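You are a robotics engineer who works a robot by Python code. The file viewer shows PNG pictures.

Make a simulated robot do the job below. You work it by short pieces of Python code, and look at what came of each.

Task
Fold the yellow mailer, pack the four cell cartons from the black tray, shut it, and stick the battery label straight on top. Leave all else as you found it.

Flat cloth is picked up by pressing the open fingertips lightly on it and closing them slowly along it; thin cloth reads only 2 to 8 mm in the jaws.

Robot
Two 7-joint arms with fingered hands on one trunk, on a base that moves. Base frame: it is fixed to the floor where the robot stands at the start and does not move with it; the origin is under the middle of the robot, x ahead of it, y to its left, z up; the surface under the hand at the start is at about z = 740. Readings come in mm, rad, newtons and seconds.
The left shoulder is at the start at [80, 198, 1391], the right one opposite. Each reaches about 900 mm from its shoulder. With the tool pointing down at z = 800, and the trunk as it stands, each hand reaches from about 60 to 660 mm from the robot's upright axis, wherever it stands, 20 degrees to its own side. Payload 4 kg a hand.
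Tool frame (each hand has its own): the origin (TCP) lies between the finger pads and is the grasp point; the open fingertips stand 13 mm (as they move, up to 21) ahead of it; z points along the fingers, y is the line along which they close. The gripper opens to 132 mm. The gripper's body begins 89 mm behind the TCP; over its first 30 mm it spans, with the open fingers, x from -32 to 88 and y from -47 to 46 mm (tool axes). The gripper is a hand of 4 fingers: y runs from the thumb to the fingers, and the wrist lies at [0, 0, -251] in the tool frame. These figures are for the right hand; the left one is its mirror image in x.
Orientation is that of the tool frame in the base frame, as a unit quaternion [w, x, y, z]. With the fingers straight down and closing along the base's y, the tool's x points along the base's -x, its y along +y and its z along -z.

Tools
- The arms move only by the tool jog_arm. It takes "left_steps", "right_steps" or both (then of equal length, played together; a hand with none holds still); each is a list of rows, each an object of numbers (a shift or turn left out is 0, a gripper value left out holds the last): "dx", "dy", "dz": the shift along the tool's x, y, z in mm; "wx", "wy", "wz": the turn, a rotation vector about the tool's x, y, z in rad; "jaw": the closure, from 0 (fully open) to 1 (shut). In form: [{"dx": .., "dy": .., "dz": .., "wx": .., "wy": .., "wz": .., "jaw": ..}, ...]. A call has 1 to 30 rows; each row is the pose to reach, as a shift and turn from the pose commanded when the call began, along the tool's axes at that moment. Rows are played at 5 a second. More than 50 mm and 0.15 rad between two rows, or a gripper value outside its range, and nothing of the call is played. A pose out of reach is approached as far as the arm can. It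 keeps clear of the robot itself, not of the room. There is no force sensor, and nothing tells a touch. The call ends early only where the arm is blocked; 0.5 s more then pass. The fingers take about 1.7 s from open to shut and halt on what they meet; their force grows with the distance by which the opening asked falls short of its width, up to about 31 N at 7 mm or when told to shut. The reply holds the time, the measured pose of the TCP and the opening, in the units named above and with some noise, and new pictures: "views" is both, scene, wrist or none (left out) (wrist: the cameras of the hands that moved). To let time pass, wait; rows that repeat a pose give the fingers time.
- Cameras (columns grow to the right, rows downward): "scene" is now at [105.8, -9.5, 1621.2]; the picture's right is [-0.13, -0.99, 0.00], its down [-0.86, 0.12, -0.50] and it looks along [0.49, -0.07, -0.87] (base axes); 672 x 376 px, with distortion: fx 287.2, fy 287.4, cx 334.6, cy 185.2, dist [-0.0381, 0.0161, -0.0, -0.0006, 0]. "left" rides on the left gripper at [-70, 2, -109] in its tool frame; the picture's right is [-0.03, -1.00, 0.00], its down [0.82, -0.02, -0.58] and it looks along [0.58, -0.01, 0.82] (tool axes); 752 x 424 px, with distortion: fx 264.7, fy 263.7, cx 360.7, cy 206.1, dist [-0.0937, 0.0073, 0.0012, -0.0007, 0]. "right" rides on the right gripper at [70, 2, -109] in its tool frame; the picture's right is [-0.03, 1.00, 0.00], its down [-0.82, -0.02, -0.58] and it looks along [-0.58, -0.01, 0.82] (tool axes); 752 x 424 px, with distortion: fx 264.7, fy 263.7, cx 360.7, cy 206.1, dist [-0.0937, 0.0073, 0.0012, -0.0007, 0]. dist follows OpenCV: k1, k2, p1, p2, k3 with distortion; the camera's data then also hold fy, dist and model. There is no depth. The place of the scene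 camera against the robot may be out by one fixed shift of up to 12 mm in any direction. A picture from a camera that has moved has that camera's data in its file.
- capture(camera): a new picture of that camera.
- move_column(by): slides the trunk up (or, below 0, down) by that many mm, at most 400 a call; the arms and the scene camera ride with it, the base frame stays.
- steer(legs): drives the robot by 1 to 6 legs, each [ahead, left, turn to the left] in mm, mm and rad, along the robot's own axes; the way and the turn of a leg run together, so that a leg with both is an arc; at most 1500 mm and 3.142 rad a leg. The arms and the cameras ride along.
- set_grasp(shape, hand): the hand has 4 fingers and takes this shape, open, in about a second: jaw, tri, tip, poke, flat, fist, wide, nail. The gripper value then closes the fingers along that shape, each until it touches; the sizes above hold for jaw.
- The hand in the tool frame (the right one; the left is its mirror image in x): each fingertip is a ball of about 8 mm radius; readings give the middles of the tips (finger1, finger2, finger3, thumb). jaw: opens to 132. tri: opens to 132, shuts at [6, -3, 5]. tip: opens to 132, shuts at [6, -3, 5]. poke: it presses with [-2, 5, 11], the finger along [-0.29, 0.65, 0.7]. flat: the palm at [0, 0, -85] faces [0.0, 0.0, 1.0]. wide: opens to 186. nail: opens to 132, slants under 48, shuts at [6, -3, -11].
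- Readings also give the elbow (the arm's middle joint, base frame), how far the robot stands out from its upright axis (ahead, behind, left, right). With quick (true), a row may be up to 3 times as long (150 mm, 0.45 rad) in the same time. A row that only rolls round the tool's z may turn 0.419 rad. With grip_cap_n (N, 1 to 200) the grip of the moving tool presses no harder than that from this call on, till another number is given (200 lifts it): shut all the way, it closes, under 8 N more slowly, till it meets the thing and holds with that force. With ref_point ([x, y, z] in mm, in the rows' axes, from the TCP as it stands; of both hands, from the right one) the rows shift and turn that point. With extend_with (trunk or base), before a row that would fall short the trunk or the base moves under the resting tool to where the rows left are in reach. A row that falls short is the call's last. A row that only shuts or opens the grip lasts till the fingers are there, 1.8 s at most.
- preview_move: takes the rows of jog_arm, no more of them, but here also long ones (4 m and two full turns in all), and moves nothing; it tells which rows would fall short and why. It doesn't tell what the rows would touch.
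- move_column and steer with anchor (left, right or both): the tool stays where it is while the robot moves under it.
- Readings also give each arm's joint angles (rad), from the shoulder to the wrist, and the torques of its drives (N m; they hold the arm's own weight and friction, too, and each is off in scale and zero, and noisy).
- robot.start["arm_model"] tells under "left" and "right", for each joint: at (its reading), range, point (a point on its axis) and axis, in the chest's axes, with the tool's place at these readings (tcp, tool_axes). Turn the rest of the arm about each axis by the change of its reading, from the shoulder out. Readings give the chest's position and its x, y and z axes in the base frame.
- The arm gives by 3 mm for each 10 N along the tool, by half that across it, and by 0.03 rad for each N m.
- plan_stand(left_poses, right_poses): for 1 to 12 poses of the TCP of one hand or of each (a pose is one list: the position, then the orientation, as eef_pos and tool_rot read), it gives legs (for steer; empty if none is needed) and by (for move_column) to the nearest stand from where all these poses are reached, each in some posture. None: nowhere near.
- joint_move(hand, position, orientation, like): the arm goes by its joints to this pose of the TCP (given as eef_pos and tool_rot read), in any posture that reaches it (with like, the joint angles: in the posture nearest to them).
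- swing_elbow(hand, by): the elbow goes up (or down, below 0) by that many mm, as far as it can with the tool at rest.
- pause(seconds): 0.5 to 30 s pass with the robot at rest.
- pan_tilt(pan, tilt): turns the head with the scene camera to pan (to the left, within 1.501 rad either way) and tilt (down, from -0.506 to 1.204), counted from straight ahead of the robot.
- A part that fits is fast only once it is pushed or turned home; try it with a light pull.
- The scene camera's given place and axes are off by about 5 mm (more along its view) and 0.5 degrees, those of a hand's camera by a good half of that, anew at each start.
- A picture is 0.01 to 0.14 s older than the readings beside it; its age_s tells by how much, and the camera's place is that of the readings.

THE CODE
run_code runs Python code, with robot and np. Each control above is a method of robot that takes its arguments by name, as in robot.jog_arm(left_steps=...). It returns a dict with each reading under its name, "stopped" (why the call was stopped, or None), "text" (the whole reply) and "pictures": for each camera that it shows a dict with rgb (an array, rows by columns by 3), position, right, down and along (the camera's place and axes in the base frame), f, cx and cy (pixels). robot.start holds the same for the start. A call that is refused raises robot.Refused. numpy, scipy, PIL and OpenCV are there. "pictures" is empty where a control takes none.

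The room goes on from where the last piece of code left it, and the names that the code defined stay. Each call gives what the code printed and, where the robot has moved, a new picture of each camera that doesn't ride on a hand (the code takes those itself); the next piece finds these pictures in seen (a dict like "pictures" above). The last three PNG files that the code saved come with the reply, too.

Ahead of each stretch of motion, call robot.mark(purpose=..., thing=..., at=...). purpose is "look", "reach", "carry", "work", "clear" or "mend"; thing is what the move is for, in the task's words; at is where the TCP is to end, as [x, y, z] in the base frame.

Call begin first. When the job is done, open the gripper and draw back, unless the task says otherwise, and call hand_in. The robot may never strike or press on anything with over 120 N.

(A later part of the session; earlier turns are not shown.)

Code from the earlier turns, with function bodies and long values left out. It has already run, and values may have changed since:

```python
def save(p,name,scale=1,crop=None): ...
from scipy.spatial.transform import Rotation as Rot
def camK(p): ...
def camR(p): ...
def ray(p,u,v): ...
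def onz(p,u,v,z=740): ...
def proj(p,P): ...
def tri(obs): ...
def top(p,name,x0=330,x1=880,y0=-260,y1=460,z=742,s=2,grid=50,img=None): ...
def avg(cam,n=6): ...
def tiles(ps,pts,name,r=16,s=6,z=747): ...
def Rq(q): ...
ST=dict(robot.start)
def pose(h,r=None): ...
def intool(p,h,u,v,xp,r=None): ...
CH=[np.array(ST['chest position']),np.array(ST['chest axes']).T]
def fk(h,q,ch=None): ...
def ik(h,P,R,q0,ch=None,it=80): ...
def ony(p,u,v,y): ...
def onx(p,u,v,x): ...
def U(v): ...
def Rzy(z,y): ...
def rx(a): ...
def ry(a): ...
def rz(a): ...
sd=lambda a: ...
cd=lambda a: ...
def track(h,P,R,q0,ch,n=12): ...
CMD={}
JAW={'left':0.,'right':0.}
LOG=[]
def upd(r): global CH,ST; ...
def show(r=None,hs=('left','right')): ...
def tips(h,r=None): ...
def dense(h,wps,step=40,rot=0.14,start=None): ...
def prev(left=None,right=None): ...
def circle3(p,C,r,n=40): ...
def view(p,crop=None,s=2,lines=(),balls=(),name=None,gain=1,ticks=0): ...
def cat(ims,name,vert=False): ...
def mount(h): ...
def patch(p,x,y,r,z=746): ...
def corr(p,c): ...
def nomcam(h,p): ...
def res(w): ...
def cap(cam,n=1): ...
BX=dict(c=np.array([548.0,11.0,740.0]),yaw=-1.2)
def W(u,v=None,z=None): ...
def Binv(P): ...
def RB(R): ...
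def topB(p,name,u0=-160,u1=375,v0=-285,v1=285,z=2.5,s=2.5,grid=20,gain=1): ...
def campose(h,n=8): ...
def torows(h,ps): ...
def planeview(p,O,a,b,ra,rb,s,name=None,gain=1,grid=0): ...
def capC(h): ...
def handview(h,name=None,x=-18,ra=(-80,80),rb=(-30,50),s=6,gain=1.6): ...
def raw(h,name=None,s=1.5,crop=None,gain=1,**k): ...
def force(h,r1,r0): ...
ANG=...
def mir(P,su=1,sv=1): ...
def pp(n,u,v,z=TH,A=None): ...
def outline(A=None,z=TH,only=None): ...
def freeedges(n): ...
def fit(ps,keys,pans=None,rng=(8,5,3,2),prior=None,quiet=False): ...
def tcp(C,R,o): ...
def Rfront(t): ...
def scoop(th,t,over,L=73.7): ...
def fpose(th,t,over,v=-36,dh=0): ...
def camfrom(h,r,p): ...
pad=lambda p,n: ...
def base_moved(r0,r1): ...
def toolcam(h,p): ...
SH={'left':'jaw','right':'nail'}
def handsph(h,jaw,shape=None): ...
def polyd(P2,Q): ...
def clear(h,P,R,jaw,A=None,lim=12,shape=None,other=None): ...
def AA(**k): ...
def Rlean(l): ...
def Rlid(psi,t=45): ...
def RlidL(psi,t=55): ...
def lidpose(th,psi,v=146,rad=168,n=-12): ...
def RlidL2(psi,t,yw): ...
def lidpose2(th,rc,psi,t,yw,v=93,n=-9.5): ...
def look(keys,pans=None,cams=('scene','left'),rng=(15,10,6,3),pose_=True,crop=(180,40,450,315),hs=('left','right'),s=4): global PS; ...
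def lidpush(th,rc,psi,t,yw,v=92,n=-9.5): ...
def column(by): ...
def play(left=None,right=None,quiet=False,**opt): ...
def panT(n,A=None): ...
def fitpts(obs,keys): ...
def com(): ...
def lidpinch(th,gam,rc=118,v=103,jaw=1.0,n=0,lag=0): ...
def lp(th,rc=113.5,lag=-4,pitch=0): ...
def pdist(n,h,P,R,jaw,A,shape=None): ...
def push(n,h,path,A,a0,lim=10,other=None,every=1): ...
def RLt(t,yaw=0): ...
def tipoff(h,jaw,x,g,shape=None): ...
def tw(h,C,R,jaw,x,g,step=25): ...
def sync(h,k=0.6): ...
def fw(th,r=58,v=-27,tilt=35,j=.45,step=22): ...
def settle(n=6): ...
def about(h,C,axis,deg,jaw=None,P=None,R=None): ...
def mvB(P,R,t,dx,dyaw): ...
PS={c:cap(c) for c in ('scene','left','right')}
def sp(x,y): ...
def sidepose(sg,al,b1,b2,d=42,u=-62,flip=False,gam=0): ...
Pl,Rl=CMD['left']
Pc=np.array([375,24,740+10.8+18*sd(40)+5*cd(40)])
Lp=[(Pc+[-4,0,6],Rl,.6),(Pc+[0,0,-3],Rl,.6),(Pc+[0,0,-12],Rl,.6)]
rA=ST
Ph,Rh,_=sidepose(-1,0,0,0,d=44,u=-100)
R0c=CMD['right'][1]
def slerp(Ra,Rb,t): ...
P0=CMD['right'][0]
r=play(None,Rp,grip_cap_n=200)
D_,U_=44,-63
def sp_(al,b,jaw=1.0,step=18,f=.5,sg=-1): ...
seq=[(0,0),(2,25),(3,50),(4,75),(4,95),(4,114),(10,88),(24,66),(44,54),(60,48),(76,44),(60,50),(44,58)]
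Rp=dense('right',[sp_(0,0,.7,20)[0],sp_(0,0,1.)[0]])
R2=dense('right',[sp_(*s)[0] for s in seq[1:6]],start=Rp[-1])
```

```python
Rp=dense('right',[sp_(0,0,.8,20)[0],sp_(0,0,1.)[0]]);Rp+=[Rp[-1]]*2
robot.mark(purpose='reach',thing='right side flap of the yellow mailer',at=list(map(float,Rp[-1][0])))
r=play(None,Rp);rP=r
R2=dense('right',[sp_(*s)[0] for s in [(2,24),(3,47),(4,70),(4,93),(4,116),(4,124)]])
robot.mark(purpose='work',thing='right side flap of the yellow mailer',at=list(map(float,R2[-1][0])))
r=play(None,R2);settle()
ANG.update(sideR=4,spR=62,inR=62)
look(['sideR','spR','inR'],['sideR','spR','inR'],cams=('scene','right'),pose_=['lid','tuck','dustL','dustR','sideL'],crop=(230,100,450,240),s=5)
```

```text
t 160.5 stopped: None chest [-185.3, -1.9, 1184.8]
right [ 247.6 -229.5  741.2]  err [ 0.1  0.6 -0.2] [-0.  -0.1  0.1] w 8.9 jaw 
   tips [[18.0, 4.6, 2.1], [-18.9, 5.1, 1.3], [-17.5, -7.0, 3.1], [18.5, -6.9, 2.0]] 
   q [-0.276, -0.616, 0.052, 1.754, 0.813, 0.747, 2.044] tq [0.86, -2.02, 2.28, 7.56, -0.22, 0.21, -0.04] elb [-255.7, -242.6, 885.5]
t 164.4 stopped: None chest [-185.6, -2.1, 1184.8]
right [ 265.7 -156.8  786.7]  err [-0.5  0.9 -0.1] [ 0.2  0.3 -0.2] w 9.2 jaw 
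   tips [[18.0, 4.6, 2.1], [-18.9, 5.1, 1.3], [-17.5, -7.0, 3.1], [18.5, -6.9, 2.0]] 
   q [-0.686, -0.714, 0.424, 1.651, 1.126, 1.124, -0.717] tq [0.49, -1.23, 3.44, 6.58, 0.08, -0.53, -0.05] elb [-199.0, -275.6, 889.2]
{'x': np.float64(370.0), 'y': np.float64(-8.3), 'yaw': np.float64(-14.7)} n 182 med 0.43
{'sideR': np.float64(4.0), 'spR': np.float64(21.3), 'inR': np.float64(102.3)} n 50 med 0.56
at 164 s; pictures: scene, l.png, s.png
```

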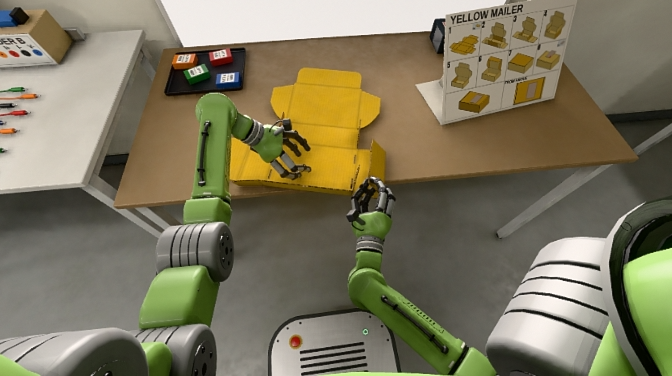

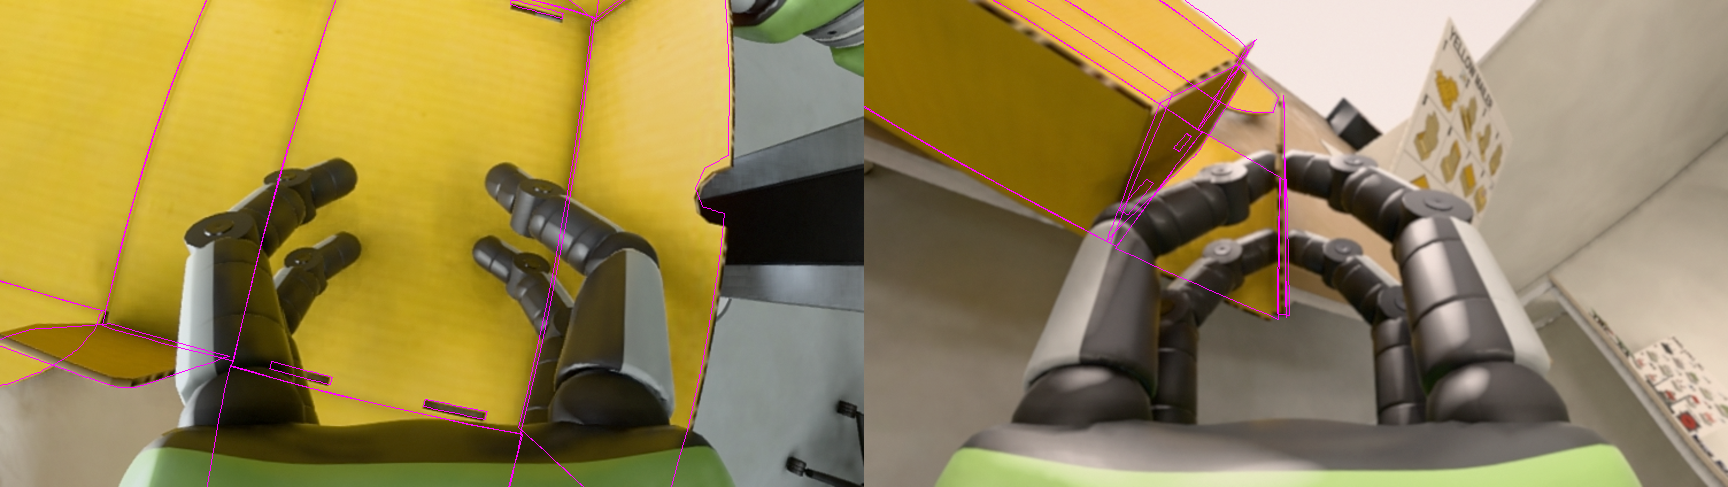

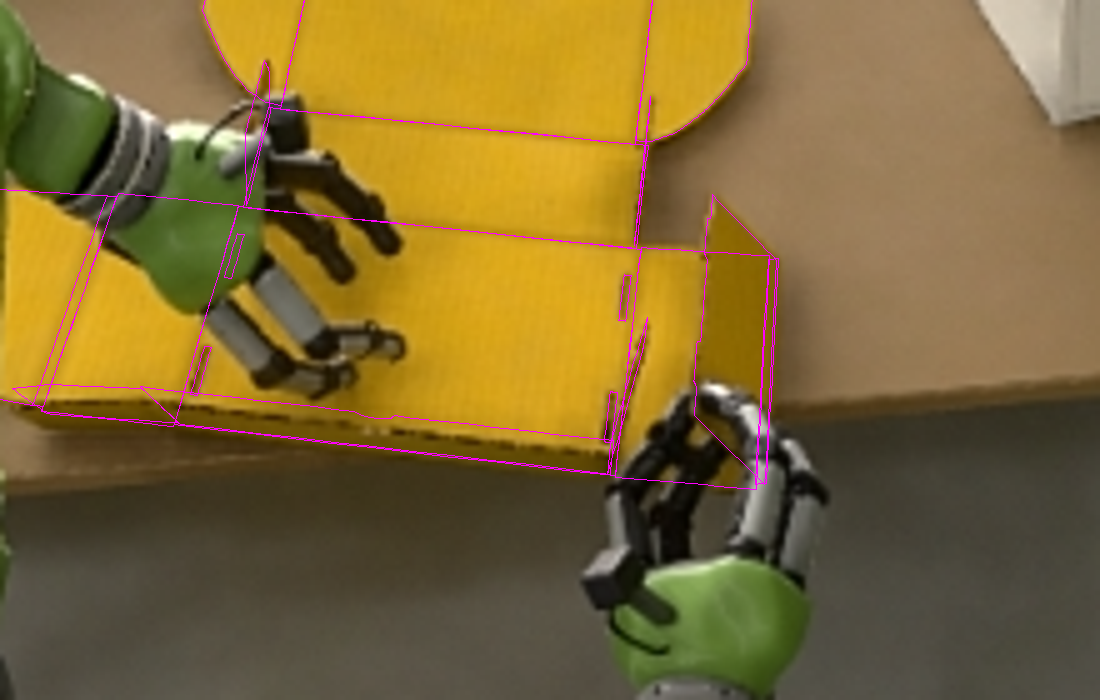

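```python
Rn,t=panT('base');O=W(-75,0,0);ev=rz(BX['yaw'])@np.array([0,-1.,0])
I1=planeview(PS['right'],O,ev,(0,0,1),(160,220),(-15,45),12,gain=1.4,grid=10)
I2=view(PS['right'],(320,230,400,300),10,gain=1.4)
cat([I1,I2],'z.png')
fitpts([(PS['right'],((1152-864)/1.15,107/1.15),('front',-150,-117.7,0)),(PS['left'],(731/1.15,165/1.15),('front',-150,-10,1.4)),(PS['left'],(721/1.15,224/1.15),('front',-150,10,1.4))],['front'])
```

```text
{'front': np.float64(70.7)} 9.1
at 164 s; pictures: z.png
```

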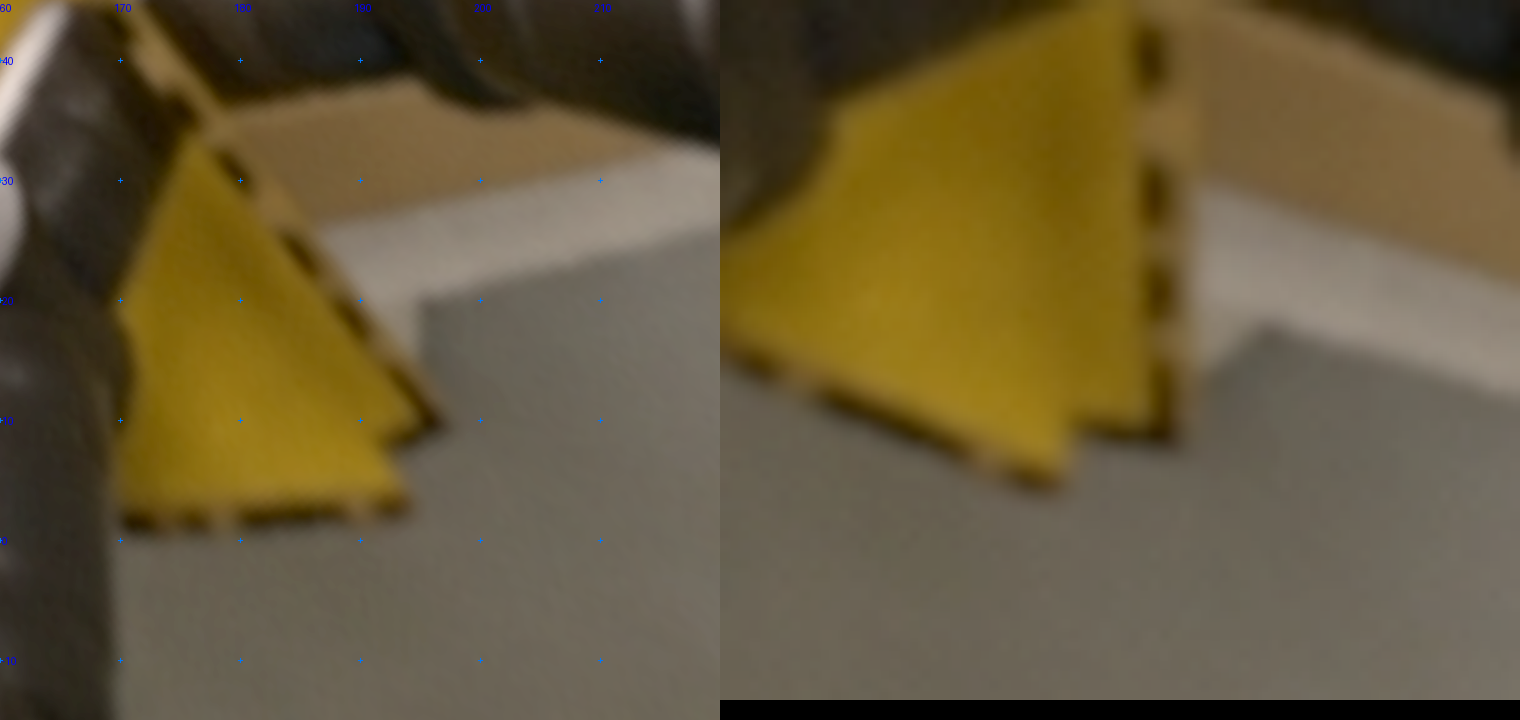

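```python
seq2=[(5,105),(10,88),(24,68),(44,54),(60,44),(78,38),(62,46),(44,60)]
for al,b in seq2:
    w,A=sp_(al,b,f=.22);print(al,b,Binv(w[0]).round(0),[c for c in clear('right',*w[:3],A,12,other=(*pose('left'),.6)) if not c.startswith('inR')])
R3=dense('right',[sp_(*s,f=.22,step=22)[0] for s in seq2[:6]]);print(len(R3));prev(None,R3);
```

```text
5 105 [ -63. -185.   52.] ['sideR:T-m(in) 12']
10 88 [ -63. -193.   61.] []
24 68 [ -63. -192.   79.] []
44 54 [ -63. -171.  102.] []
60 44 [ -63. -149.  114.] ['front:T-p(in) 8', 'earFR:T-m(out) 10']
78 38 [ -63. -117.  120.] ['front:T-p(in) 8']
62 46 [ -63. -144.  115.] ['front:T-p(in) 6', 'earFR:T-m(out) 8']
44 60 [ -63. -167.  101.] ['front:T-p(out) 10', 'earFR:T-p(out) 10']
12
every row is in reach
right fingertips at the last pose, as now bent (base frame): [[286.0, -101.0, 876.0], [281.0, -116.0, 843.0], [285.0, -106.0, 838.0], [288.0, -91.0, 870.0]]
at 164 s; pictures: scene
```

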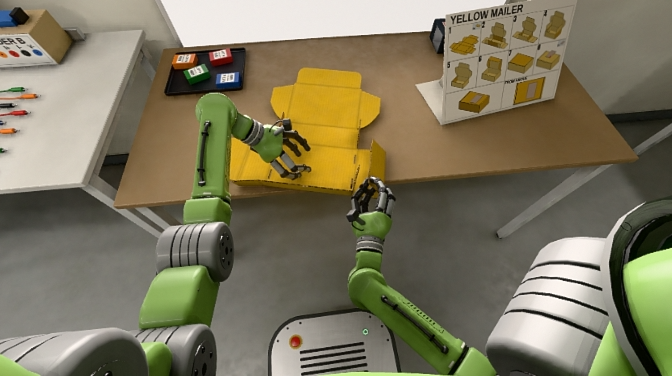

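```python
seq2=[(5,105),(10,88),(24,68),(44,55),(60,46),(80,39),(62,46),(45,58)]
R3=dense('right',[sp_(*s,f=.22,step=22)[0] for s in seq2])
robot.mark(purpose='work',thing='right side flap of the yellow mailer',at=list(map(float,R3[-1][0])))
r=play(None,R3);settle()
ANG.update(sideR=45,spR=13,inR=45)
look(['sideR','inR'],['sideR','spR','inR'],cams=('scene','right'),pose_=['lid','tuck','dustL','dustR','sideL'],crop=(230,100,450,240),s=5)
```

```text
t 168.1 stopped: None chest [-184.2, -2.3, 1184.5]
right [ 269.  -152.5  840.1]  err [ 2.2  0.8 -1.9] [ 0.1 -0.   0.2] w 9.4 jaw 
   tips [[18.0, 4.6, 2.1], [-18.4, 5.1, 2.1], [-18.1, -6.5, 1.7], [18.5, -6.9, 2.0]] 
   q [-0.702, -0.782, 0.482, 1.813, 1.229, 1.122, -0.461] tq [1.02, -1.02, 4.09, 8.49, -0.44, -0.25, 0.07] elb [-205.4, -285.7, 894.1]
{'x': np.float64(369.8), 'y': np.float64(-8.7), 'yaw': np.float64(-14.7)} n 183 med 0.43
{'sideR': np.float64(43.2), 'inR': np.float64(64.8)} n 49 med 0.77
at 168 s; pictures: scene, l.png, s.png
```

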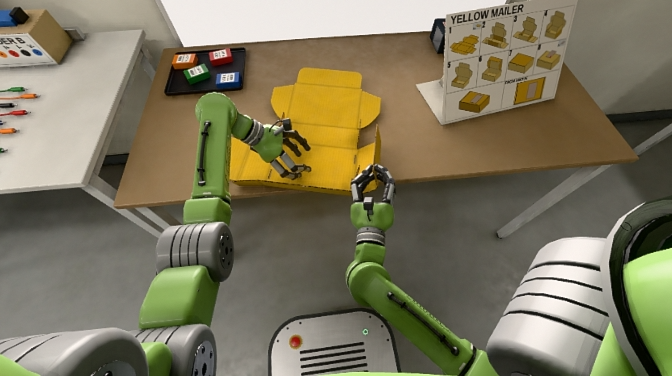

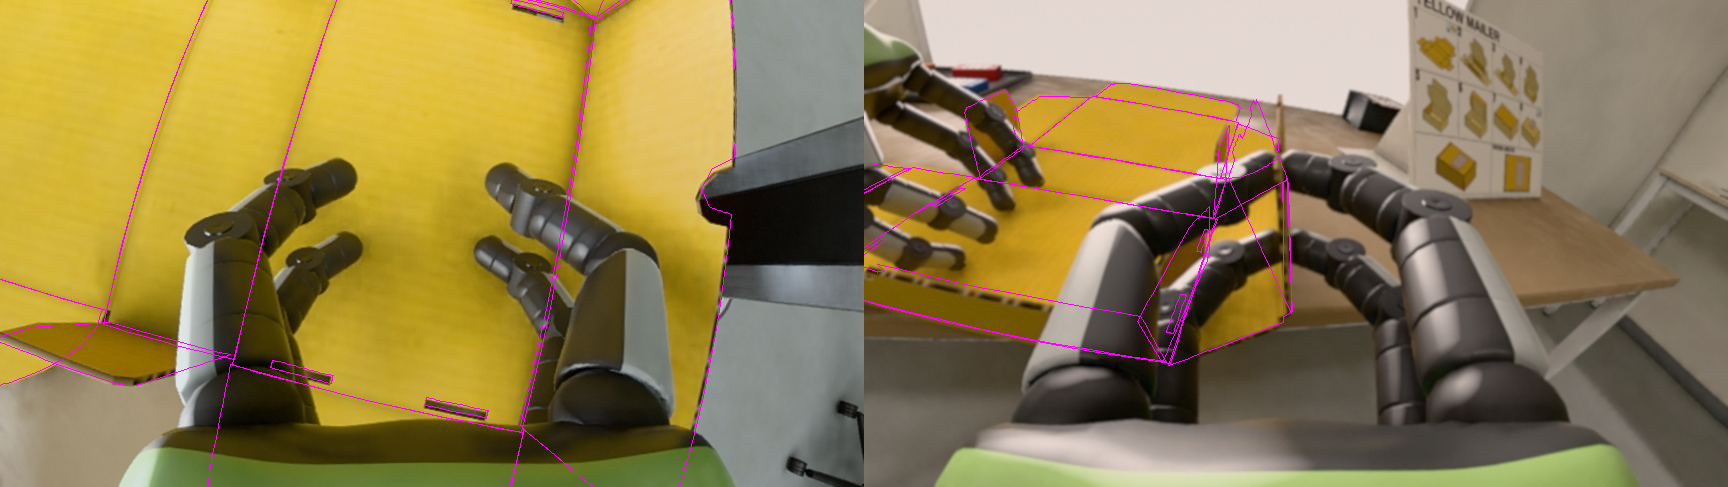

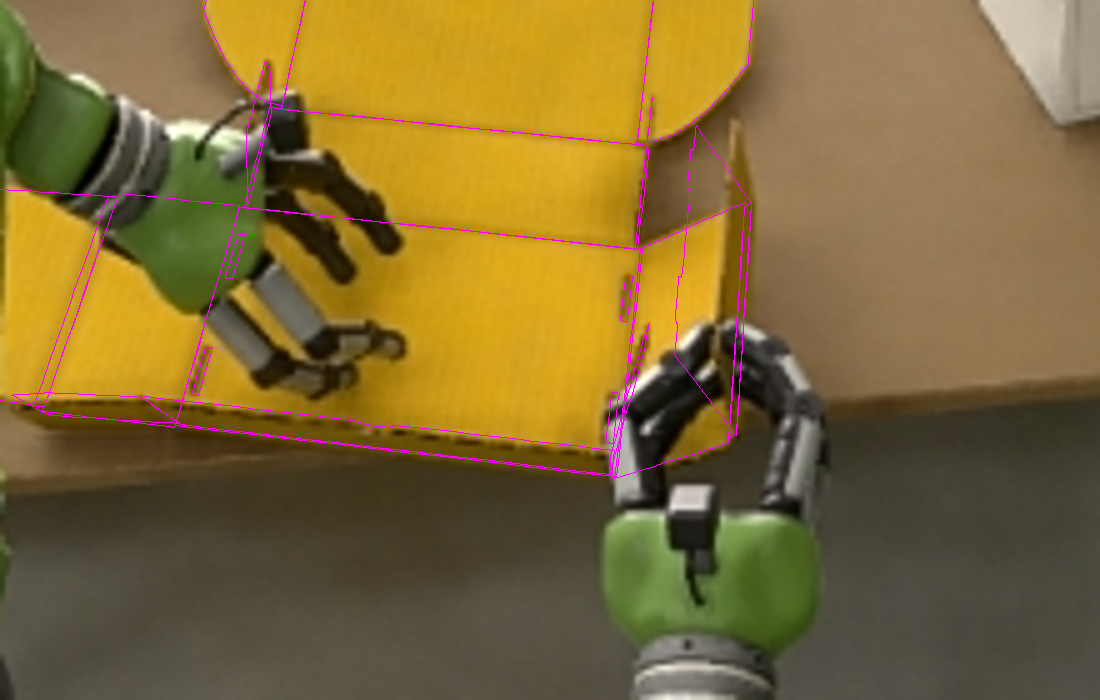

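```python
ANG.update(sideR=45,spR=13,inR=45)
c0=BX['c'].copy();y0=BX['yaw'];dy=8-y0
Pl,Rl=CMD['left'];Pr,Rr=CMD['right']
print(Pl,pose('left')[0])
Pl1=Pl+[0,0,10]
Lp=[(Pl1,Rl,.6)]+[(*mvB(Pl1,Rl,t,0,dy),.6) for t in np.linspace(0,1,7)[1:]]
Lp+=[(Lp[-1][0]+[0,0,-8],Lp[-1][1],.6)]
Rp=[(Pr,Rr,1.)]+[(*mvB(Pr,Rr,t,0,dy),1.) for t in np.linspace(0,1,7)[1:]]
prev(Lp,Rp)
robot.mark(purpose='carry',thing='yellow mailer',at=list(map(float,Rp[-1][0])))
r=play(Lp,Rp);settle();BX['yaw']=8
look([],pose_=['lid','tuck','dustL','dustR','sideL','inL'],crop=(160,0,500,290),s=3)
```

```text
[375.   24.  754.2] [377.2  22.5 769.3]
right hand would fall short: row 7 (row 7: the arm would meet the robot's body; short by 4.0 mm and 0.017 rad; the last pose is in reach with the trunk moved by 100.0 mm; with extend_with the robot looks for a place from which the rows are in reach)
left fingertips at the last pose, as now bent (base frame): [[400.0, 18.0, 764.0], [391.0, 44.0, 741.0], [326.0, 20.0, 741.0], [337.0, -6.0, 765.0]]
right fingertips at the last pose, as now bent (base frame): [[336.0, -181.0, 858.0], [337.0, -190.0, 823.0], [336.0, -178.0, 820.0], [334.0, -169.0, 855.0]]
t 170.0 stopped: None chest [-182.2, -1.2, 1183.9]
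left [364.9  22.3 769.7]  err [ 2.9 -1.2 13.5] [-0.1 -0.1  0.3] w 52.6 jaw 
   tips [[-18.4, 34.9, 5.4], [17.9, 34.0, 5.0], [17.9, -34.9, 5.1], [-18.8, -33.2, 5.7]] 
   q [-0.056, -0.243, 1.072, 0.949, 1.192, -1.784, 0.991] tq [-1.74, 5.36, 8.77, 4.49, -0.05, -0.44, -0.1] elb [1.8, 191.0, 936.7]
right [ 331.3 -180.5  838.3]  err [ 0.7  1.4 -3.7] [ 0.   0.5 -1.8] w 9.1 jaw 
   tips [[18.0, 4.6, 2.1], [-18.4, 5.1, 2.1], [-18.1, -6.5, 1.7], [18.0, -8.1, 1.5]] 
   q [0.051, -0.463, -0.028, 2.091, 1.389, -0.187, 0.051] tq [1.07, 0.56, 4.22, 9.65, 0.3, 0.25, 0.06] elb [-222.6, -192.4, 869.2]
{'x': np.float64(391.8), 'y': np.float64(-3.6), 'yaw': np.float64(7.0)} n 85 med 0.79
at 170 s; pictures: scene, l.png, s.png
```

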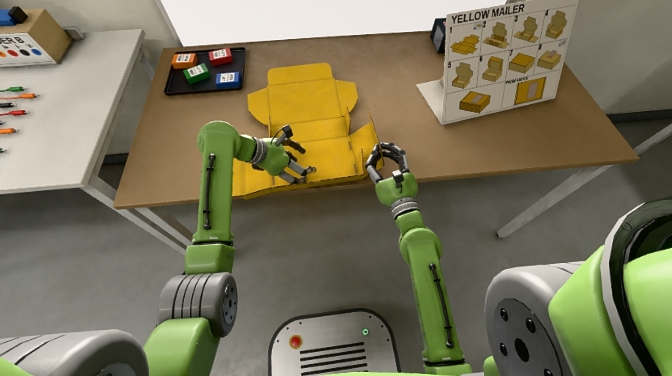

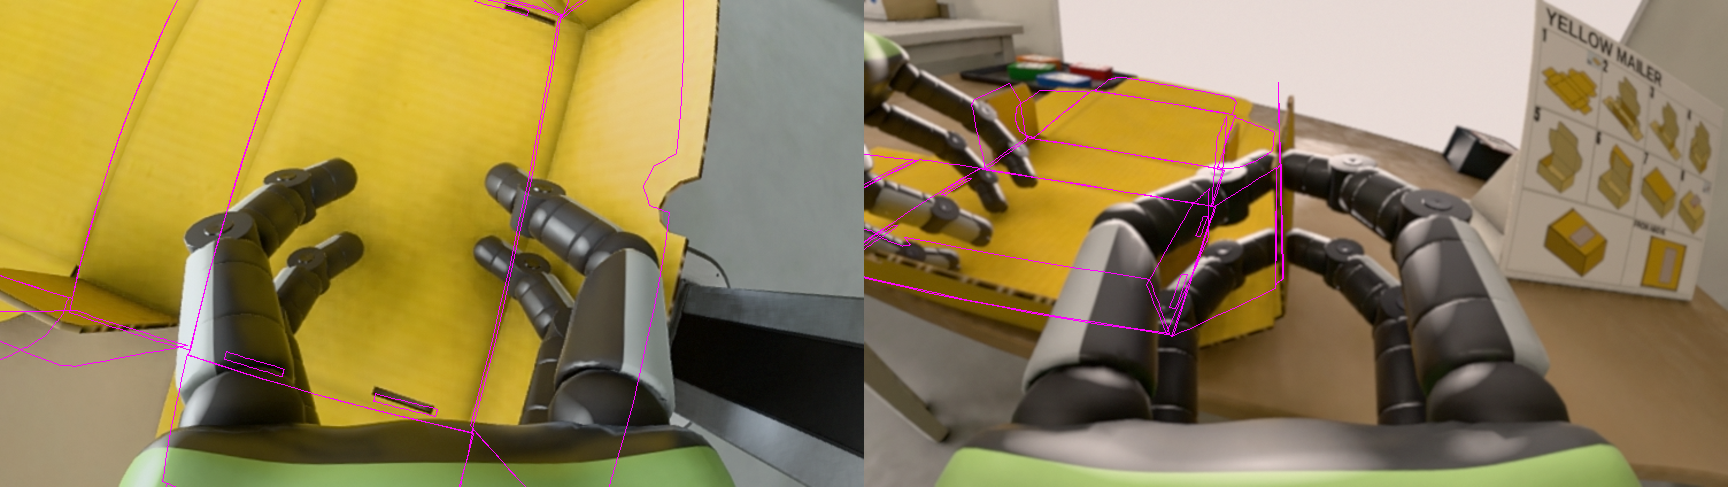

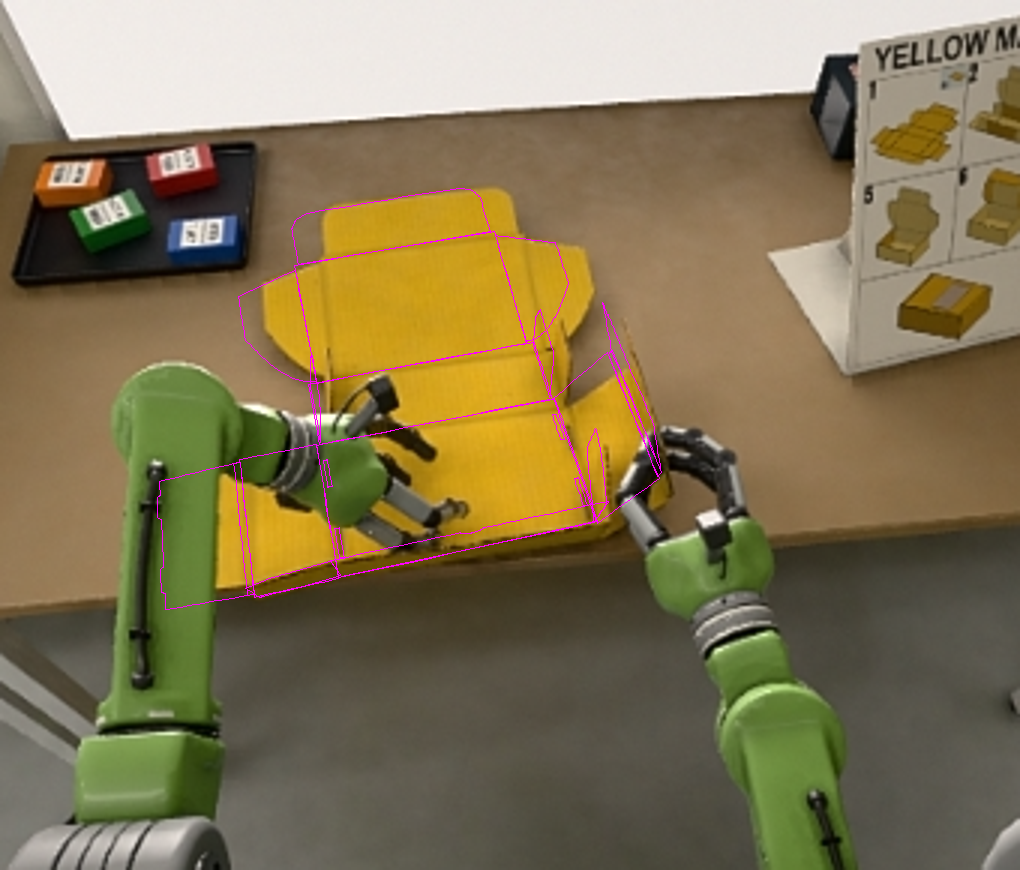

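```python
def ok(left=None,right=None):
    r=prev(left,right);assert r['text'].startswith('every row'),'preview'
S=PS['scene']
obs=[(S,sp(263,286),('dustL',269,172.7)),(S,sp(584,247),('dustR',269,-172.7)),(S,sp(322,261),('dustL',292,110)),(S,sp(520,237),('dustR',292,-110)),(S,sp(569,402),('base',76,-120.5)),(S,sp(608,537),('base',-76,-120.5))]
fitpts(obs,['x','y','yaw','back'])
look(['x','y','yaw','back','lid'],['lid','tuck','dustL','dustR','sideL'],cams=('scene',),rng=(8,5,3),pose_=False,crop=(200,40,420,240),s=5)
print(Binv(tips('left')),Binv(pose('right')[0]))
```

```text
{'x': np.float64(387.7), 'y': np.float64(-13.2), 'yaw': np.float64(3.3), 'back': np.float64(6.9)} 1.5
{'x': np.float64(383.6), 'y': np.float64(-9.0), 'yaw': np.float64(2.3), 'back': np.float64(9.8), 'lid': np.float64(1.1)} n 185 med 0.45
[[ 21.091  25.905  37.469]
 [ 11.745  52.345  14.398]
 [-53.874  31.337  14.22 ]
 [-43.633   4.726  37.396]] [ -59.115 -169.282   98.3  ]
at 170 s; pictures: l.png, s.png
```

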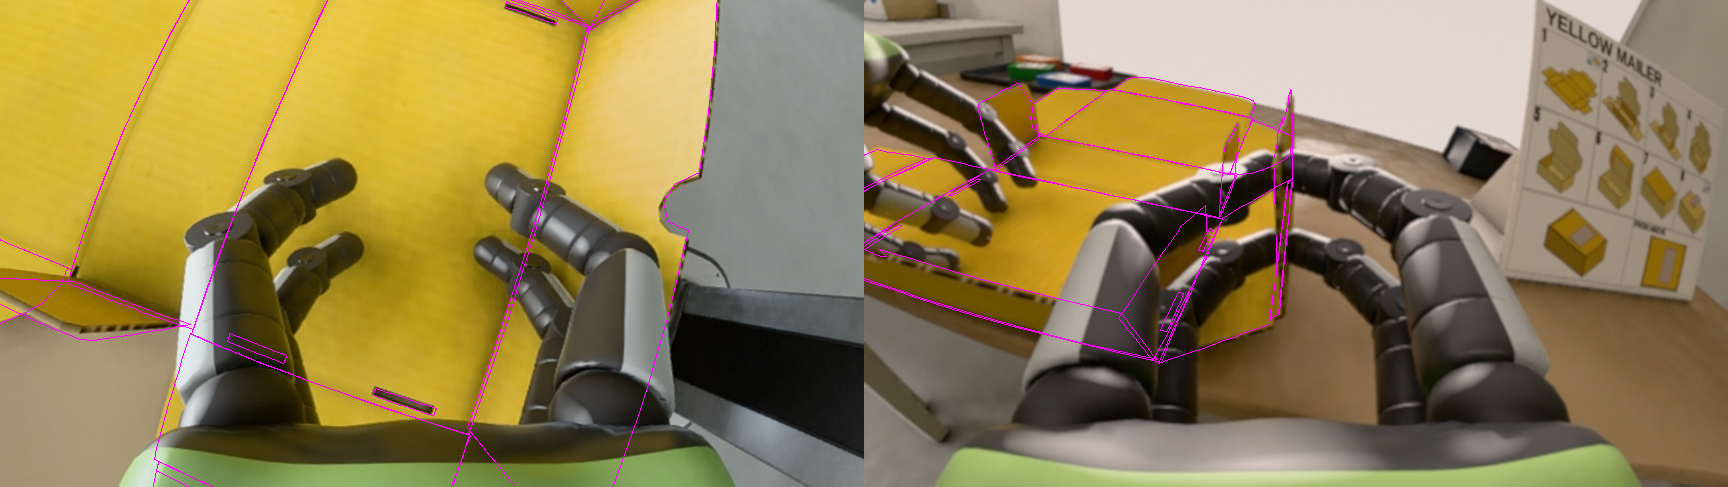

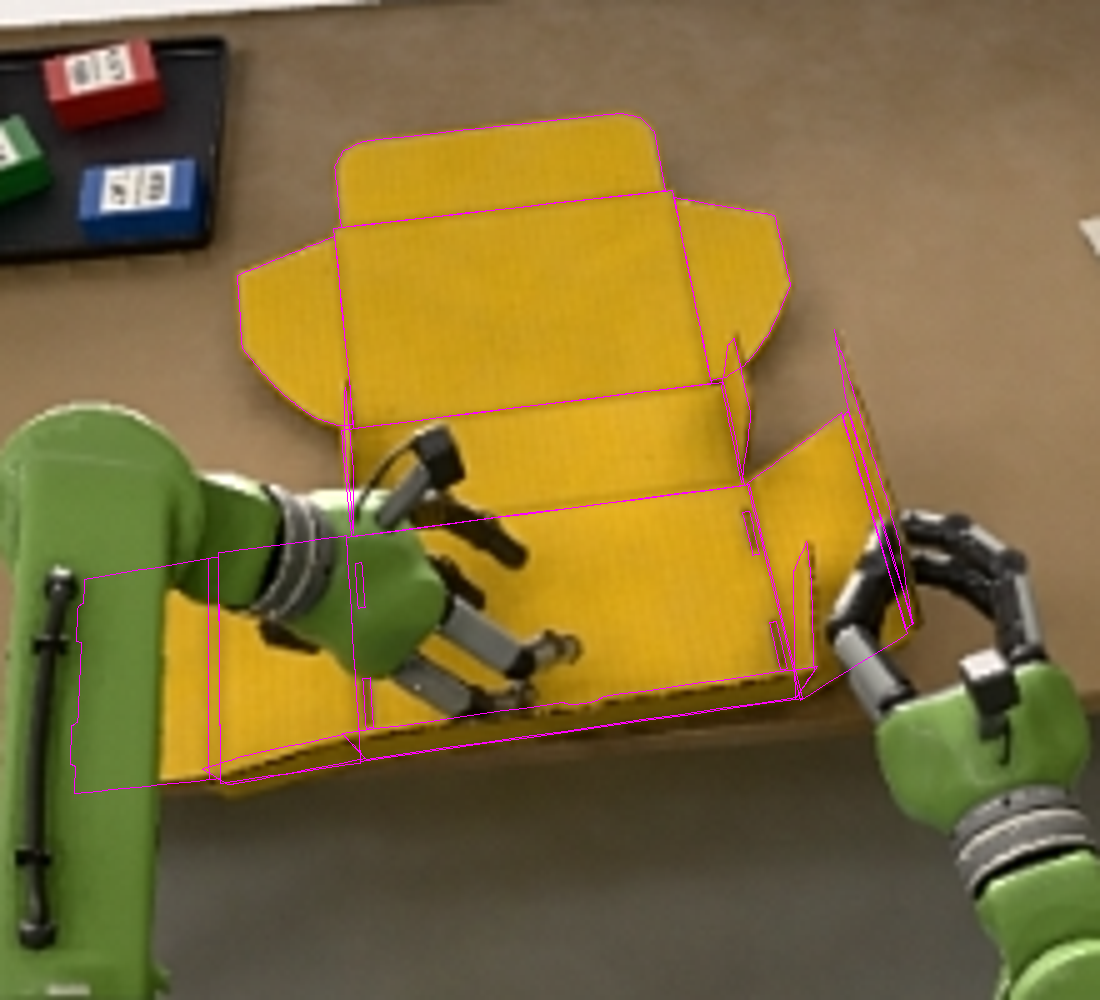

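```python
for l in LOG[-12:]: print(l['time_s'],l.get('left_eef_pos'),l.get('left_joint torques'),l['chest position'])
print(CMD['left'][0])
r=robot.preview_move(left_steps=[dict(dx=0.)],right_steps=[dict(dx=0.)]);print(r['text']);print(tips('left'),tips('right'))
print((np.array(ST['left_fingertips'])@CMD['left'][1].T+CMD['left'][0]))
```

```text
141.7 [401.0, 57.0, 768.7] [-2.5, 1.44, 0.13, -1.06, -3.49, -1.49, -0.28] [-185.5, -0.7, 1188.8]
143.0 [403.3, 57.7, 772.0] [-1.75, 3.46, 1.09, -0.96, -2.98, -1.39, 0.18] [-189.3, -0.3, 1189.4]
145.9 [400.5, 57.9, 769.9] [-1.35, 2.02, -0.06, -1.55, -3.88, -1.38, -0.06] [-186.1, -1.3, 1189.9]
149.8 [400.7, 57.7, 769.9] [-1.74, 2.47, 0.43, -1.14, -3.46, -1.22, -0.12] [-185.2, -0.7, 1188.0]
152.2 [358.1, 22.9, 776.5] [-0.74, 12.65, 12.73, 6.95, 0.97, 0.47, -0.02] [-180.8, -1.5, 1188.5]
153.3 [377.2, 21.2, 767.0] [2.18, 3.33, 1.84, -0.05, -4.29, -1.61, -0.33] [-184.0, -1.5, 1189.8]
154.2 [375.5, 21.9, 769.3] [1.41, 3.96, 2.93, 0.98, -4.08, -0.76, -0.4] [-185.4, -2.4, 1189.7]
157.7 [375.2, 21.9, 769.1] [1.1, 5.36, 3.19, 0.71, -3.36, -0.55, -0.4] [-187.1, -1.9, 1185.1]
160.5 [376.1, 22.6, 768.4] [0.28, 4.55, 2.92, 0.48, -3.32, -0.89, -0.4] [-185.3, -1.9, 1184.8]
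164.4 [376.5, 22.9, 768.4] [-0.41, 3.82, 2.99, 0.79, -2.87, -0.82, -0.31] [-185.6, -2.1, 1184.8]
168.1 [377.2, 22.5, 769.3] [-0.29, 3.16, 2.65, 0.31, -3.03, -1.08, -0.25] [-184.2, -2.3, 1184.5]
170.0 [364.9, 22.3, 769.7] [-1.74, 5.36, 8.77, 4.49, -0.05, -0.44, -0.1] [-182.2, -1.2, 1183.9]
[361.991  23.47  756.2  ]
every row is in reach
left fingertips at the last pose, as now bent (base frame): [[400.0, 18.0, 772.0], [391.0, 44.0, 749.0], [326.0, 20.0, 749.0], [337.0, -6.0, 773.0]]
right fingertips at the last pose, as now bent (base frame): [[332.0, -180.0, 858.0], [333.0, -189.0, 823.0], [331.0, -177.0, 820.0], [330.0, -167.0, 855.0]]
[[403.687  17.721 777.469]
 [393.297  43.768 754.398]
 [328.565  20.169 754.22 ]
 [339.855  -6.014 777.396]] [[ 333.586 -180.717  856.855]
 [ 334.239 -189.314  821.488]
 [ 332.589 -178.053  819.192]
 [ 331.624 -168.478  854.024]]
[[400.775  18.706 763.87 ]
 [390.447  44.833 740.862]
 [325.61   21.524 740.804]
 [336.838  -4.743 763.915]]
at 170 s; pictures: scene
```

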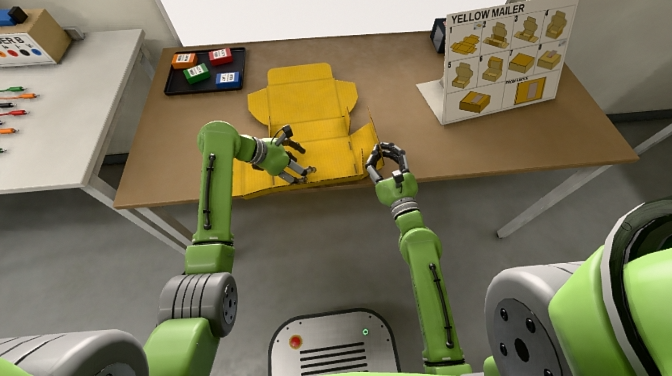

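```python
print(ST['text'].split('right_elbow')[-1])
import re,json
def resync(hs=('left','right'),rot=()):
    t=robot.preview_move(**{h+'_steps':[dict(dx=0.)] for h in hs})['text']
    for h in hs:
        T=np.array(json.loads(re.search(h+r' fingertips at the last pose[^:]*: (\[\[.*?\]\])',t).group(1)))
        R=pose(h)[1] if h in rot else CMD[h][1]
        P=(T-np.array(ST[h+'_fingertips'])@R.T).mean(0);print(h,'resync',(P-CMD[h][0]).round(1));CMD[h]=(P,R)
resync(rot=('right',))
```

```text
: [-222.6, -192.4, 869.2]
right hand out of reach, approached as far as the arm can: row 7 (row 7: the arm would meet the robot's body; short by 4.0 mm and 0.017 rad)
left joints allow a turn about the tool's z of: [4.189, -2.269]
right joints allow a turn about the tool's z of: [4.189, -2.967]
trunk travel left (down, up): [-597.0, 243.0]
robot x, y, heading: [-181.8, -2.7, 0.01]
stands out: [610.0, 275.0, 275.0, 275.0]
chest position: [-182.2, -1.2, 1183.9]
chest axes: [[1.0, 0.0036, -0.0006], [-0.0036, 1.0, 0.0], [0.0006, 0.0, 1.0]]
head pan, tilt: [-0.133, 1.049]
left resync [ 0.1 -1.1  8.4]
right resync [-0.8  2.3 -2.6]
at 170 s; pictures: scene
```

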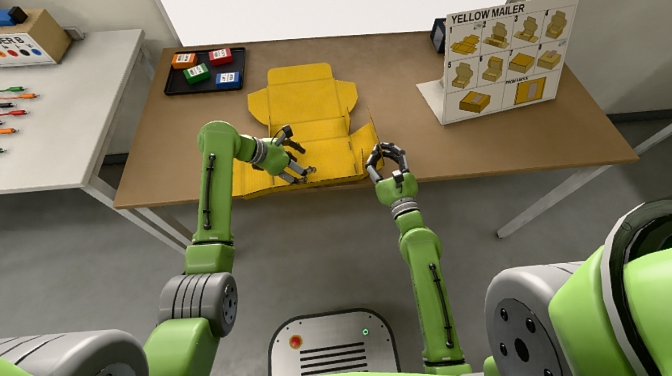

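```python
def play(left=None,right=None,quiet=False,**opt):
    n=max(len(left or []),len(right or []));d={}
    for h,ps in (('left',left),('right',right)):
        if ps: d[h]=ps+[ps[-1]]*(n-len(ps))
    k=int(np.ceil(n/30));m=int(np.ceil(n/k))
    for i in range(0,n,m):
        r=robot.jog_arm(**{h+'_steps':torows(h,ps[i:i+m]) for h,ps in d.items()},**opt);upd(r)
        for h,ps in d.items():
            P,R,j=ps[i:i+m][-1];CMD[h]=(P.copy(),R.copy());JAW[h]=j
        if r['stopped'] or 'out of reach' in r['text'] or 'short' in r['text']:
            print('STOPPED',r['stopped'],r['text'].split('right_elbow')[-1]);show(r,list(d))
            resync(rot=tuple(d))
            raise RuntimeError('stopped')
    if not quiet: show(r,list(d))
    return r
def Rroll(sg,t,pitch=0):
    """closing across the side wall, camera toward the robot; t = outward tilt"""
    return RB(ry(-pitch)@Rzy((0,-sg*sd(t),-cd(t)),(0,-sg*cd(t),sd(t))))
print(Binv(W(0,0,0)+Rroll(-1,50,10)[:,0]),Binv(W(0,0,0)+Rroll(-1,50,10)[:,2]))
Pr,Rr=CMD['right'];Rd=Rroll(-1,0)
Rv=RB(Rzy((0,0,-1),(0,-1,0)));RD=RB(Rzy((0,0,-1),(-1,0,0)))
for nm,wps in (('viaRD',[(W(-55,-155,150),slerp(Rr,RD,.35)),(W(-30,-100,150),RD),(W(-10,-35,100),Rd),(W(-10,-35,16),Rd)]),('pitch first',[(W(-45,-155,150),slerp(Rr,Rv,.6)),(W(-30,-100,150),Rv),(W(-30,-100,150),RD),(W(-10,-35,16),Rd)])):
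    q=np.array(ST['right_joint angles']);print(nm)
    for P,R in wps+[(W(-20,-130,90),Rroll(-1,30,10)),(W(-20,-140,85),Rroll(-1,54,10)),(W(-20,-100,75),Rroll(-1,54,10)),(W(-20,-117,40),Rroll(-1,0,10))]:
        q,e,ea=track('right',P,R,q,CH,20);print(Binv(P).round(0),q.round(2),round(e,1),round(ea,2))
```

```text
[-0.985 -0.    -0.174] [ 0.112  0.766 -0.633]
viaRD
[ -55. -155.  150.] [-0.41 -1.08  1.42  1.49  2.05  1.19 -0.86] 0.0 0.0
[ -30. -100.  150.] [-0.19  0.04  1.51  0.43  2.04  2.64 -0.95] 0.0 0.0
[-10. -35. 100.] [-0.31  0.29  0.83  0.92  1.89  2.81  0.59] 0.0 0.0
[-10. -35.  16.] [-0.31  0.35  0.46  1.11  2.17  2.48  0.87] 0.0 0.0
[ -20. -130.   90.] [0.16 0.16 0.57 1.38 2.67 2.61 0.54] 0.0 0.0
[ -20. -140.   85.] [ 0.32  0.53 -0.07  1.53  2.83  2.83  0.28] 12.3 0.11
[ -20. -100.   75.] [ 0.24  0.63 -0.35  1.76  2.83  2.83  0.37] 30.5 0.13
[ -20. -117.   40.] [-0.16  0.6  -0.42  1.98  2.02  2.64  0.58] 0.0 0.0
pitch first
[ -45. -155.  150.] [-0.1  -0.66  1.37  1.48  0.55 -1.9   2.13] 0.0 0.0
[ -30. -100.  150.] [-0.19  0.04  1.57  0.35  1.04 -2.57  2.76] 0.0 0.0
[ -30. -100.  150.] [ 0.14 -0.09  1.63  0.06  0.83 -1.67  2.97] 141.8 0.61
[-10. -35.  16.] [-0.31  0.16  1.34  0.07  2.53  1.91  1.23] 0.0 0.0
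[ -20. -130.   90.] [ 0.16 -0.08  1.1   0.94  2.83  2.36  0.65] 0.0 0.0
[ -20. -140.   85.] [ 0.32  0.53 -0.07  1.53  2.83  2.83  0.28] 12.3 0.11
[ -20. -100.   75.] [ 0.24  0.63 -0.35  1.76  2.83  2.83  0.37] 30.5 0.13
[ -20. -117.   40.] [-0.16  0.6  -0.42  1.98  2.02  2.64  0.58] 0.0 0.0
at 170 s; pictures: none, as the robot has not moved
```

```python
RI=RB(Rzy((0,0,-1),(1,0,0)))
for nm,wps in (('viaRI',[(W(-55,-160,150),slerp(Rr,RI,.35)),(W(-30,-130,170),slerp(Rr,RI,.7)),(W(-30,-100,150),RI),(W(-10,-35,100),Rd),(W(-10,-35,16),Rd)]),):
    q=np.array(ST['right_joint angles']);print(nm)
    for P,R in wps+[(W(-20,-130,90),Rroll(-1,30,10)),(W(-20,-140,85),Rroll(-1,54,10)),(W(-20,-100,75),Rroll(-1,54,10)),(W(-20,-117,40),Rroll(-1,0,10))]:
        q,e,ea=track('right',P,R,q,CH,20);print(Binv(P).round(0),q.round(2),round(e,1),round(ea,2))
rv=Rot.from_matrix(Rd@Rr.T).as_rotvec();print(rv,np.linalg.norm(rv))
q=np.array([-.3,.3,.6,1,1,-2.4,-.4])
for P,R in [(W(-10,-35,16),Rd),(W(-20,-130,90),Rroll(-1,30,10)),(W(-20,-140,85),Rroll(-1,54,10)),(W(-20,-100,75),Rroll(-1,54,10)),(W(-20,-117,40),Rroll(-1,0,10))]:
    q,e,ea=ik('right',P,R,q);print(Binv(P).round(0),q.round(2),round(e,1),round(ea,2))
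```

```text
viaRI
[ -55. -160.  150.] [ 0.23 -0.47  0.54  2.11  1.   -1.51  0.98] 0.0 0.0
[ -30. -130.  170.] [ 0.03 -0.15  1.01  1.51  1.31 -2.54  1.43] 0.0 0.0
[ -30. -100.  150.] [-0.19  0.07  1.38  0.6   1.27 -2.83  1.42] 0.0 0.0
[-10. -35. 100.] [-0.31  0.3   0.82  0.94  1.27 -2.83 -0.03] 0.0 0.0
[-10. -35.  16.] [-0.31  0.36  0.43  1.14  0.98 -2.5  -0.32] 0.0 0.0
[ -20. -130.   90.] [ 0.16  0.11  0.67  1.32  1.64 -2.57 -0.5 ] 0.0 0.0
[ -20. -140.   85.] [ 0.33  0.22  0.53  1.1   1.98 -2.49 -0.71] 0.0 0.0
[ -20. -100.   75.] [ 0.25  0.18  0.5   1.16  1.88 -2.37 -0.76] 0.0 0.0
[ -20. -117.   40.] [-0.16  0.12  0.54  1.43  0.95 -2.48 -0.49] 0.0 0.0
[-2.075  0.08   2.071] 2.9330654185974385
[-10. -35.  16.] [-0.31  0.29  0.6   1.    0.93 -2.42 -0.37] 0.0 0.0
[ -20. -130.   90.] [ 0.16  0.03  0.84  1.18  1.57 -2.49 -0.59] 0.0 0.0
[ -20. -140.   85.] [ 0.33  0.15  0.71  0.95  1.93 -2.44 -0.79] 0.0 0.0
[ -20. -100.   75.] [ 0.25  0.11  0.68  1.02  1.85 -2.33 -0.82] 0.0 0.0
[ -20. -117.   40.] [-0.16  0.02  0.74  1.29  0.88 -2.39 -0.55] 0.0 0.0
at 170 s; pictures: none, as the robot has not moved
```

```python
Pr,Rr=CMD['right'];Rd=Rroll(-1,0);du=rz(BX['yaw'])@np.array([1.,0,0])
Rp=dense('right',[(Pr+[0,0,1],Rr,.76),(Pr-du*16+[0,-3,14],slerp(Rr,Rd,.045),.66,25),(Pr-du*30+[0,-4,42],slerp(Rr,Rd,.18),.6,30),(W(-75,-135,165),slerp(Rr,Rd,.45),.55),(W(-30,-65,135),slerp(Rr,Rd,.74),.45),(W(-10,-35,60),Rd,.4),(W(-10,-35,24),Rd,.4)])
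R12=RLt(12);Pl,Rl=CMD['left']
Lp=[(Pl,Rl,.6)]*4+dense('left',[(Pl+[4,6,30],Rl,.6,30),(W(-30,70,108),slerp(Rl,R12,.4),.58,35),(W(-120,150,108),slerp(Rl,R12,.8),.56,40),(W(-164,178,85),R12,.55,40),tw('left',(-132,166,32),R12,.55,-18,1,30)])
print(len(Lp),len(Rp))
for k in range(max(len(Lp),len(Rp))):
    l=Lp[min(k,len(Lp)-1)];r_=Rp[min(k,len(Rp)-1)]
    print(k,Binv(l[0]).round(0),clear('left',*l,ANG,8,other=r_) if k>3 else '','|',Binv(r_[0]).round(0),round(r_[2],2),clear('right',*r_,ANG,8))
ok(Lp,Rp)
```

```text
16 26
0 [-20.  32.  25.]  | [ -61. -168.  100.] 0.88 ['inR:F-d(out) 7', 'inR:T+d(in) 5']
1 [-20.  32.  25.]  | [ -61. -168.  100.] 0.76 ['front:T-p(out) 6', 'earFR:T-p(out) 6']
2 [-20.  32.  25.]  | [ -77. -171.  113.] 0.66 []
3 [-20.  32.  25.]  | [ -81. -172.  123.] 0.64 []
4 [-18.  35.  40.] ['front:T+p(in) 6'] | [ -86. -172.  132.] 0.62 []
5 [-16.  38.  55.] [] | [ -91. -172.  141.] 0.6 []
6 [-23.  54.  81.] [] | [ -88. -166.  145.] 0.59 []
7 [-30.  70. 108.] [] | [ -85. -160.  149.] 0.58 []
8 [-52.  90. 108.] [] | [ -83. -154.  153.] 0.57 []
9 [-75. 110. 108.] [] | [ -80. -147.  157.] 0.57 []
10 [-98. 130. 108.] [] | [ -78. -141.  161.] 0.56 []
11 [-120.  150.  108.] [] | [ -75. -135.  165.] 0.55 []
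12 [-142.  164.   96.] [] | [ -69. -125.  161.] 0.54 []
13 [-164.  178.   85.] [] | [ -62. -115.  156.] 0.52 []
14 [-167.  181.   59.] [] | [ -56. -105.  152.] 0.51 []
15 [-170.  185.   33.] [] | [-49. -95. 148.] 0.49 ['inR:T-m(in) 5']
16 [-170.  185.   33.] [] | [-43. -85. 144.] 0.48 ['inR:T-m(in) 7']
17 [-170.  185.   33.] [] | [-36. -75. 139.] 0.46 []
18 [-170.  185.   33.] [] | [-30. -65. 135.] 0.45 []
19 [-170.  185.   33.] [] | [-27. -60. 122.] 0.44 []
20 [-170.  185.   33.] [] | [-23. -55. 110.] 0.43 []
21 [-170.  185.   33.] [] | [-20. -50.  98.] 0.43 []
22 [-170.  185.   33.] [] | [-17. -45.  85.] 0.42 []
23 [-170.  185.   33.] [] | [-13. -40.  72.] 0.41 []
24 [-170.  185.   33.] [] | [-10. -35.  60.] 0.4 []
25 [-170.  185.   33.] [] | [-10. -35.  24.] 0.4 []
right hand would fall short: row 3, 4, 5, 6, 7, 8, 9, 10, 11, 12, 13, 14, 15, 16, 17, 18, 19, 20, 21, 22, 23, 24, 25, 26 (row 3: the arm would meet the robot's body; short by 21.0 mm and 0.14 rad; another posture of the arm reaches the last pose; with extend_with the robot looks for a place from which the rows are in reach)
left fingertips at the last pose, as now bent (base frame): [[242.0, 151.0, 772.0], [240.0, 186.0, 764.0], [171.0, 183.0, 764.0], [174.0, 147.0, 772.0]]
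right fingertips at the last pose, as now bent (base frame): [[356.0, -40.0, 762.0], [392.0, -37.0, 762.0], [393.0, -49.0, 762.0], [357.0, -53.0, 762.0]]
Traceback (most recent call last):
  File "code132", line 9, in <module>
    ok(Lp,Rp)
    ~~^^^^^^^
  File "code127", line 2, in ok
    r=prev(left,right);assert r['text'].startswith('every row'),'preview'
                              ~~~~~~~~~~~~~~~~~~~~^^^^^^^^^^^^^
AssertionError: preview
at 170 s; pictures: scene
```

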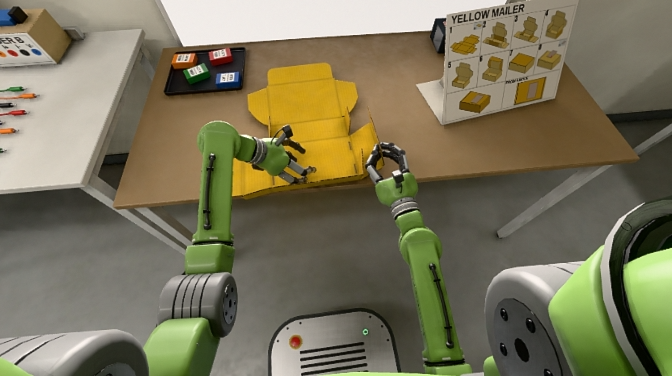

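```python
en=Rr[:,1]*np.sign(Rr[1,1]);er=Rr[:,0];print(en,er)
def pit(a): return Rot.from_rotvec(np.radians(a)*en).as_matrix()@Rr
for a1 in (16,32):
    Rm=pit(a1)
    Rp=dense('right',[(Pr+[0,0,1],Rr,.76),(Pr+er*20+du*3,pit(a1/2),.66,25),(Pr+er*48+du*5,Rm,.6,30),(W(-50,-140,172),slerp(Rm,Rd,.35),.55),(W(-25,-58,140),slerp(Rm,Rd,.72),.45),(W(-10,-35,60),Rd,.4),(W(-10,-35,24),Rd,.4)])
    print(a1,len(Rp),Rp[5][1][:,2].round(2));prev(None,Rp)
    print([(k,c) for k,p in enumerate(Rp) for c in clear('right',*p,ANG,5)])
```

```text
[-0.108  0.969 -0.223] [-0.016  0.223  0.975]
16 27 [ 0.93  0.19 -0.31]
every row is in reach
right fingertips at the last pose, as now bent (base frame): [[356.0, -40.0, 762.0], [392.0, -37.0, 762.0], [393.0, -49.0, 762.0], [357.0, -53.0, 762.0]]
[]
32 29 [ 0.85 -0.03 -0.52]
every row is in reach
right fingertips at the last pose, as now bent (base frame): [[356.0, -40.0, 762.0], [392.0, -37.0, 762.0], [393.0, -49.0, 762.0], [357.0, -53.0, 762.0]]
[]
at 170 s; pictures: scene
```

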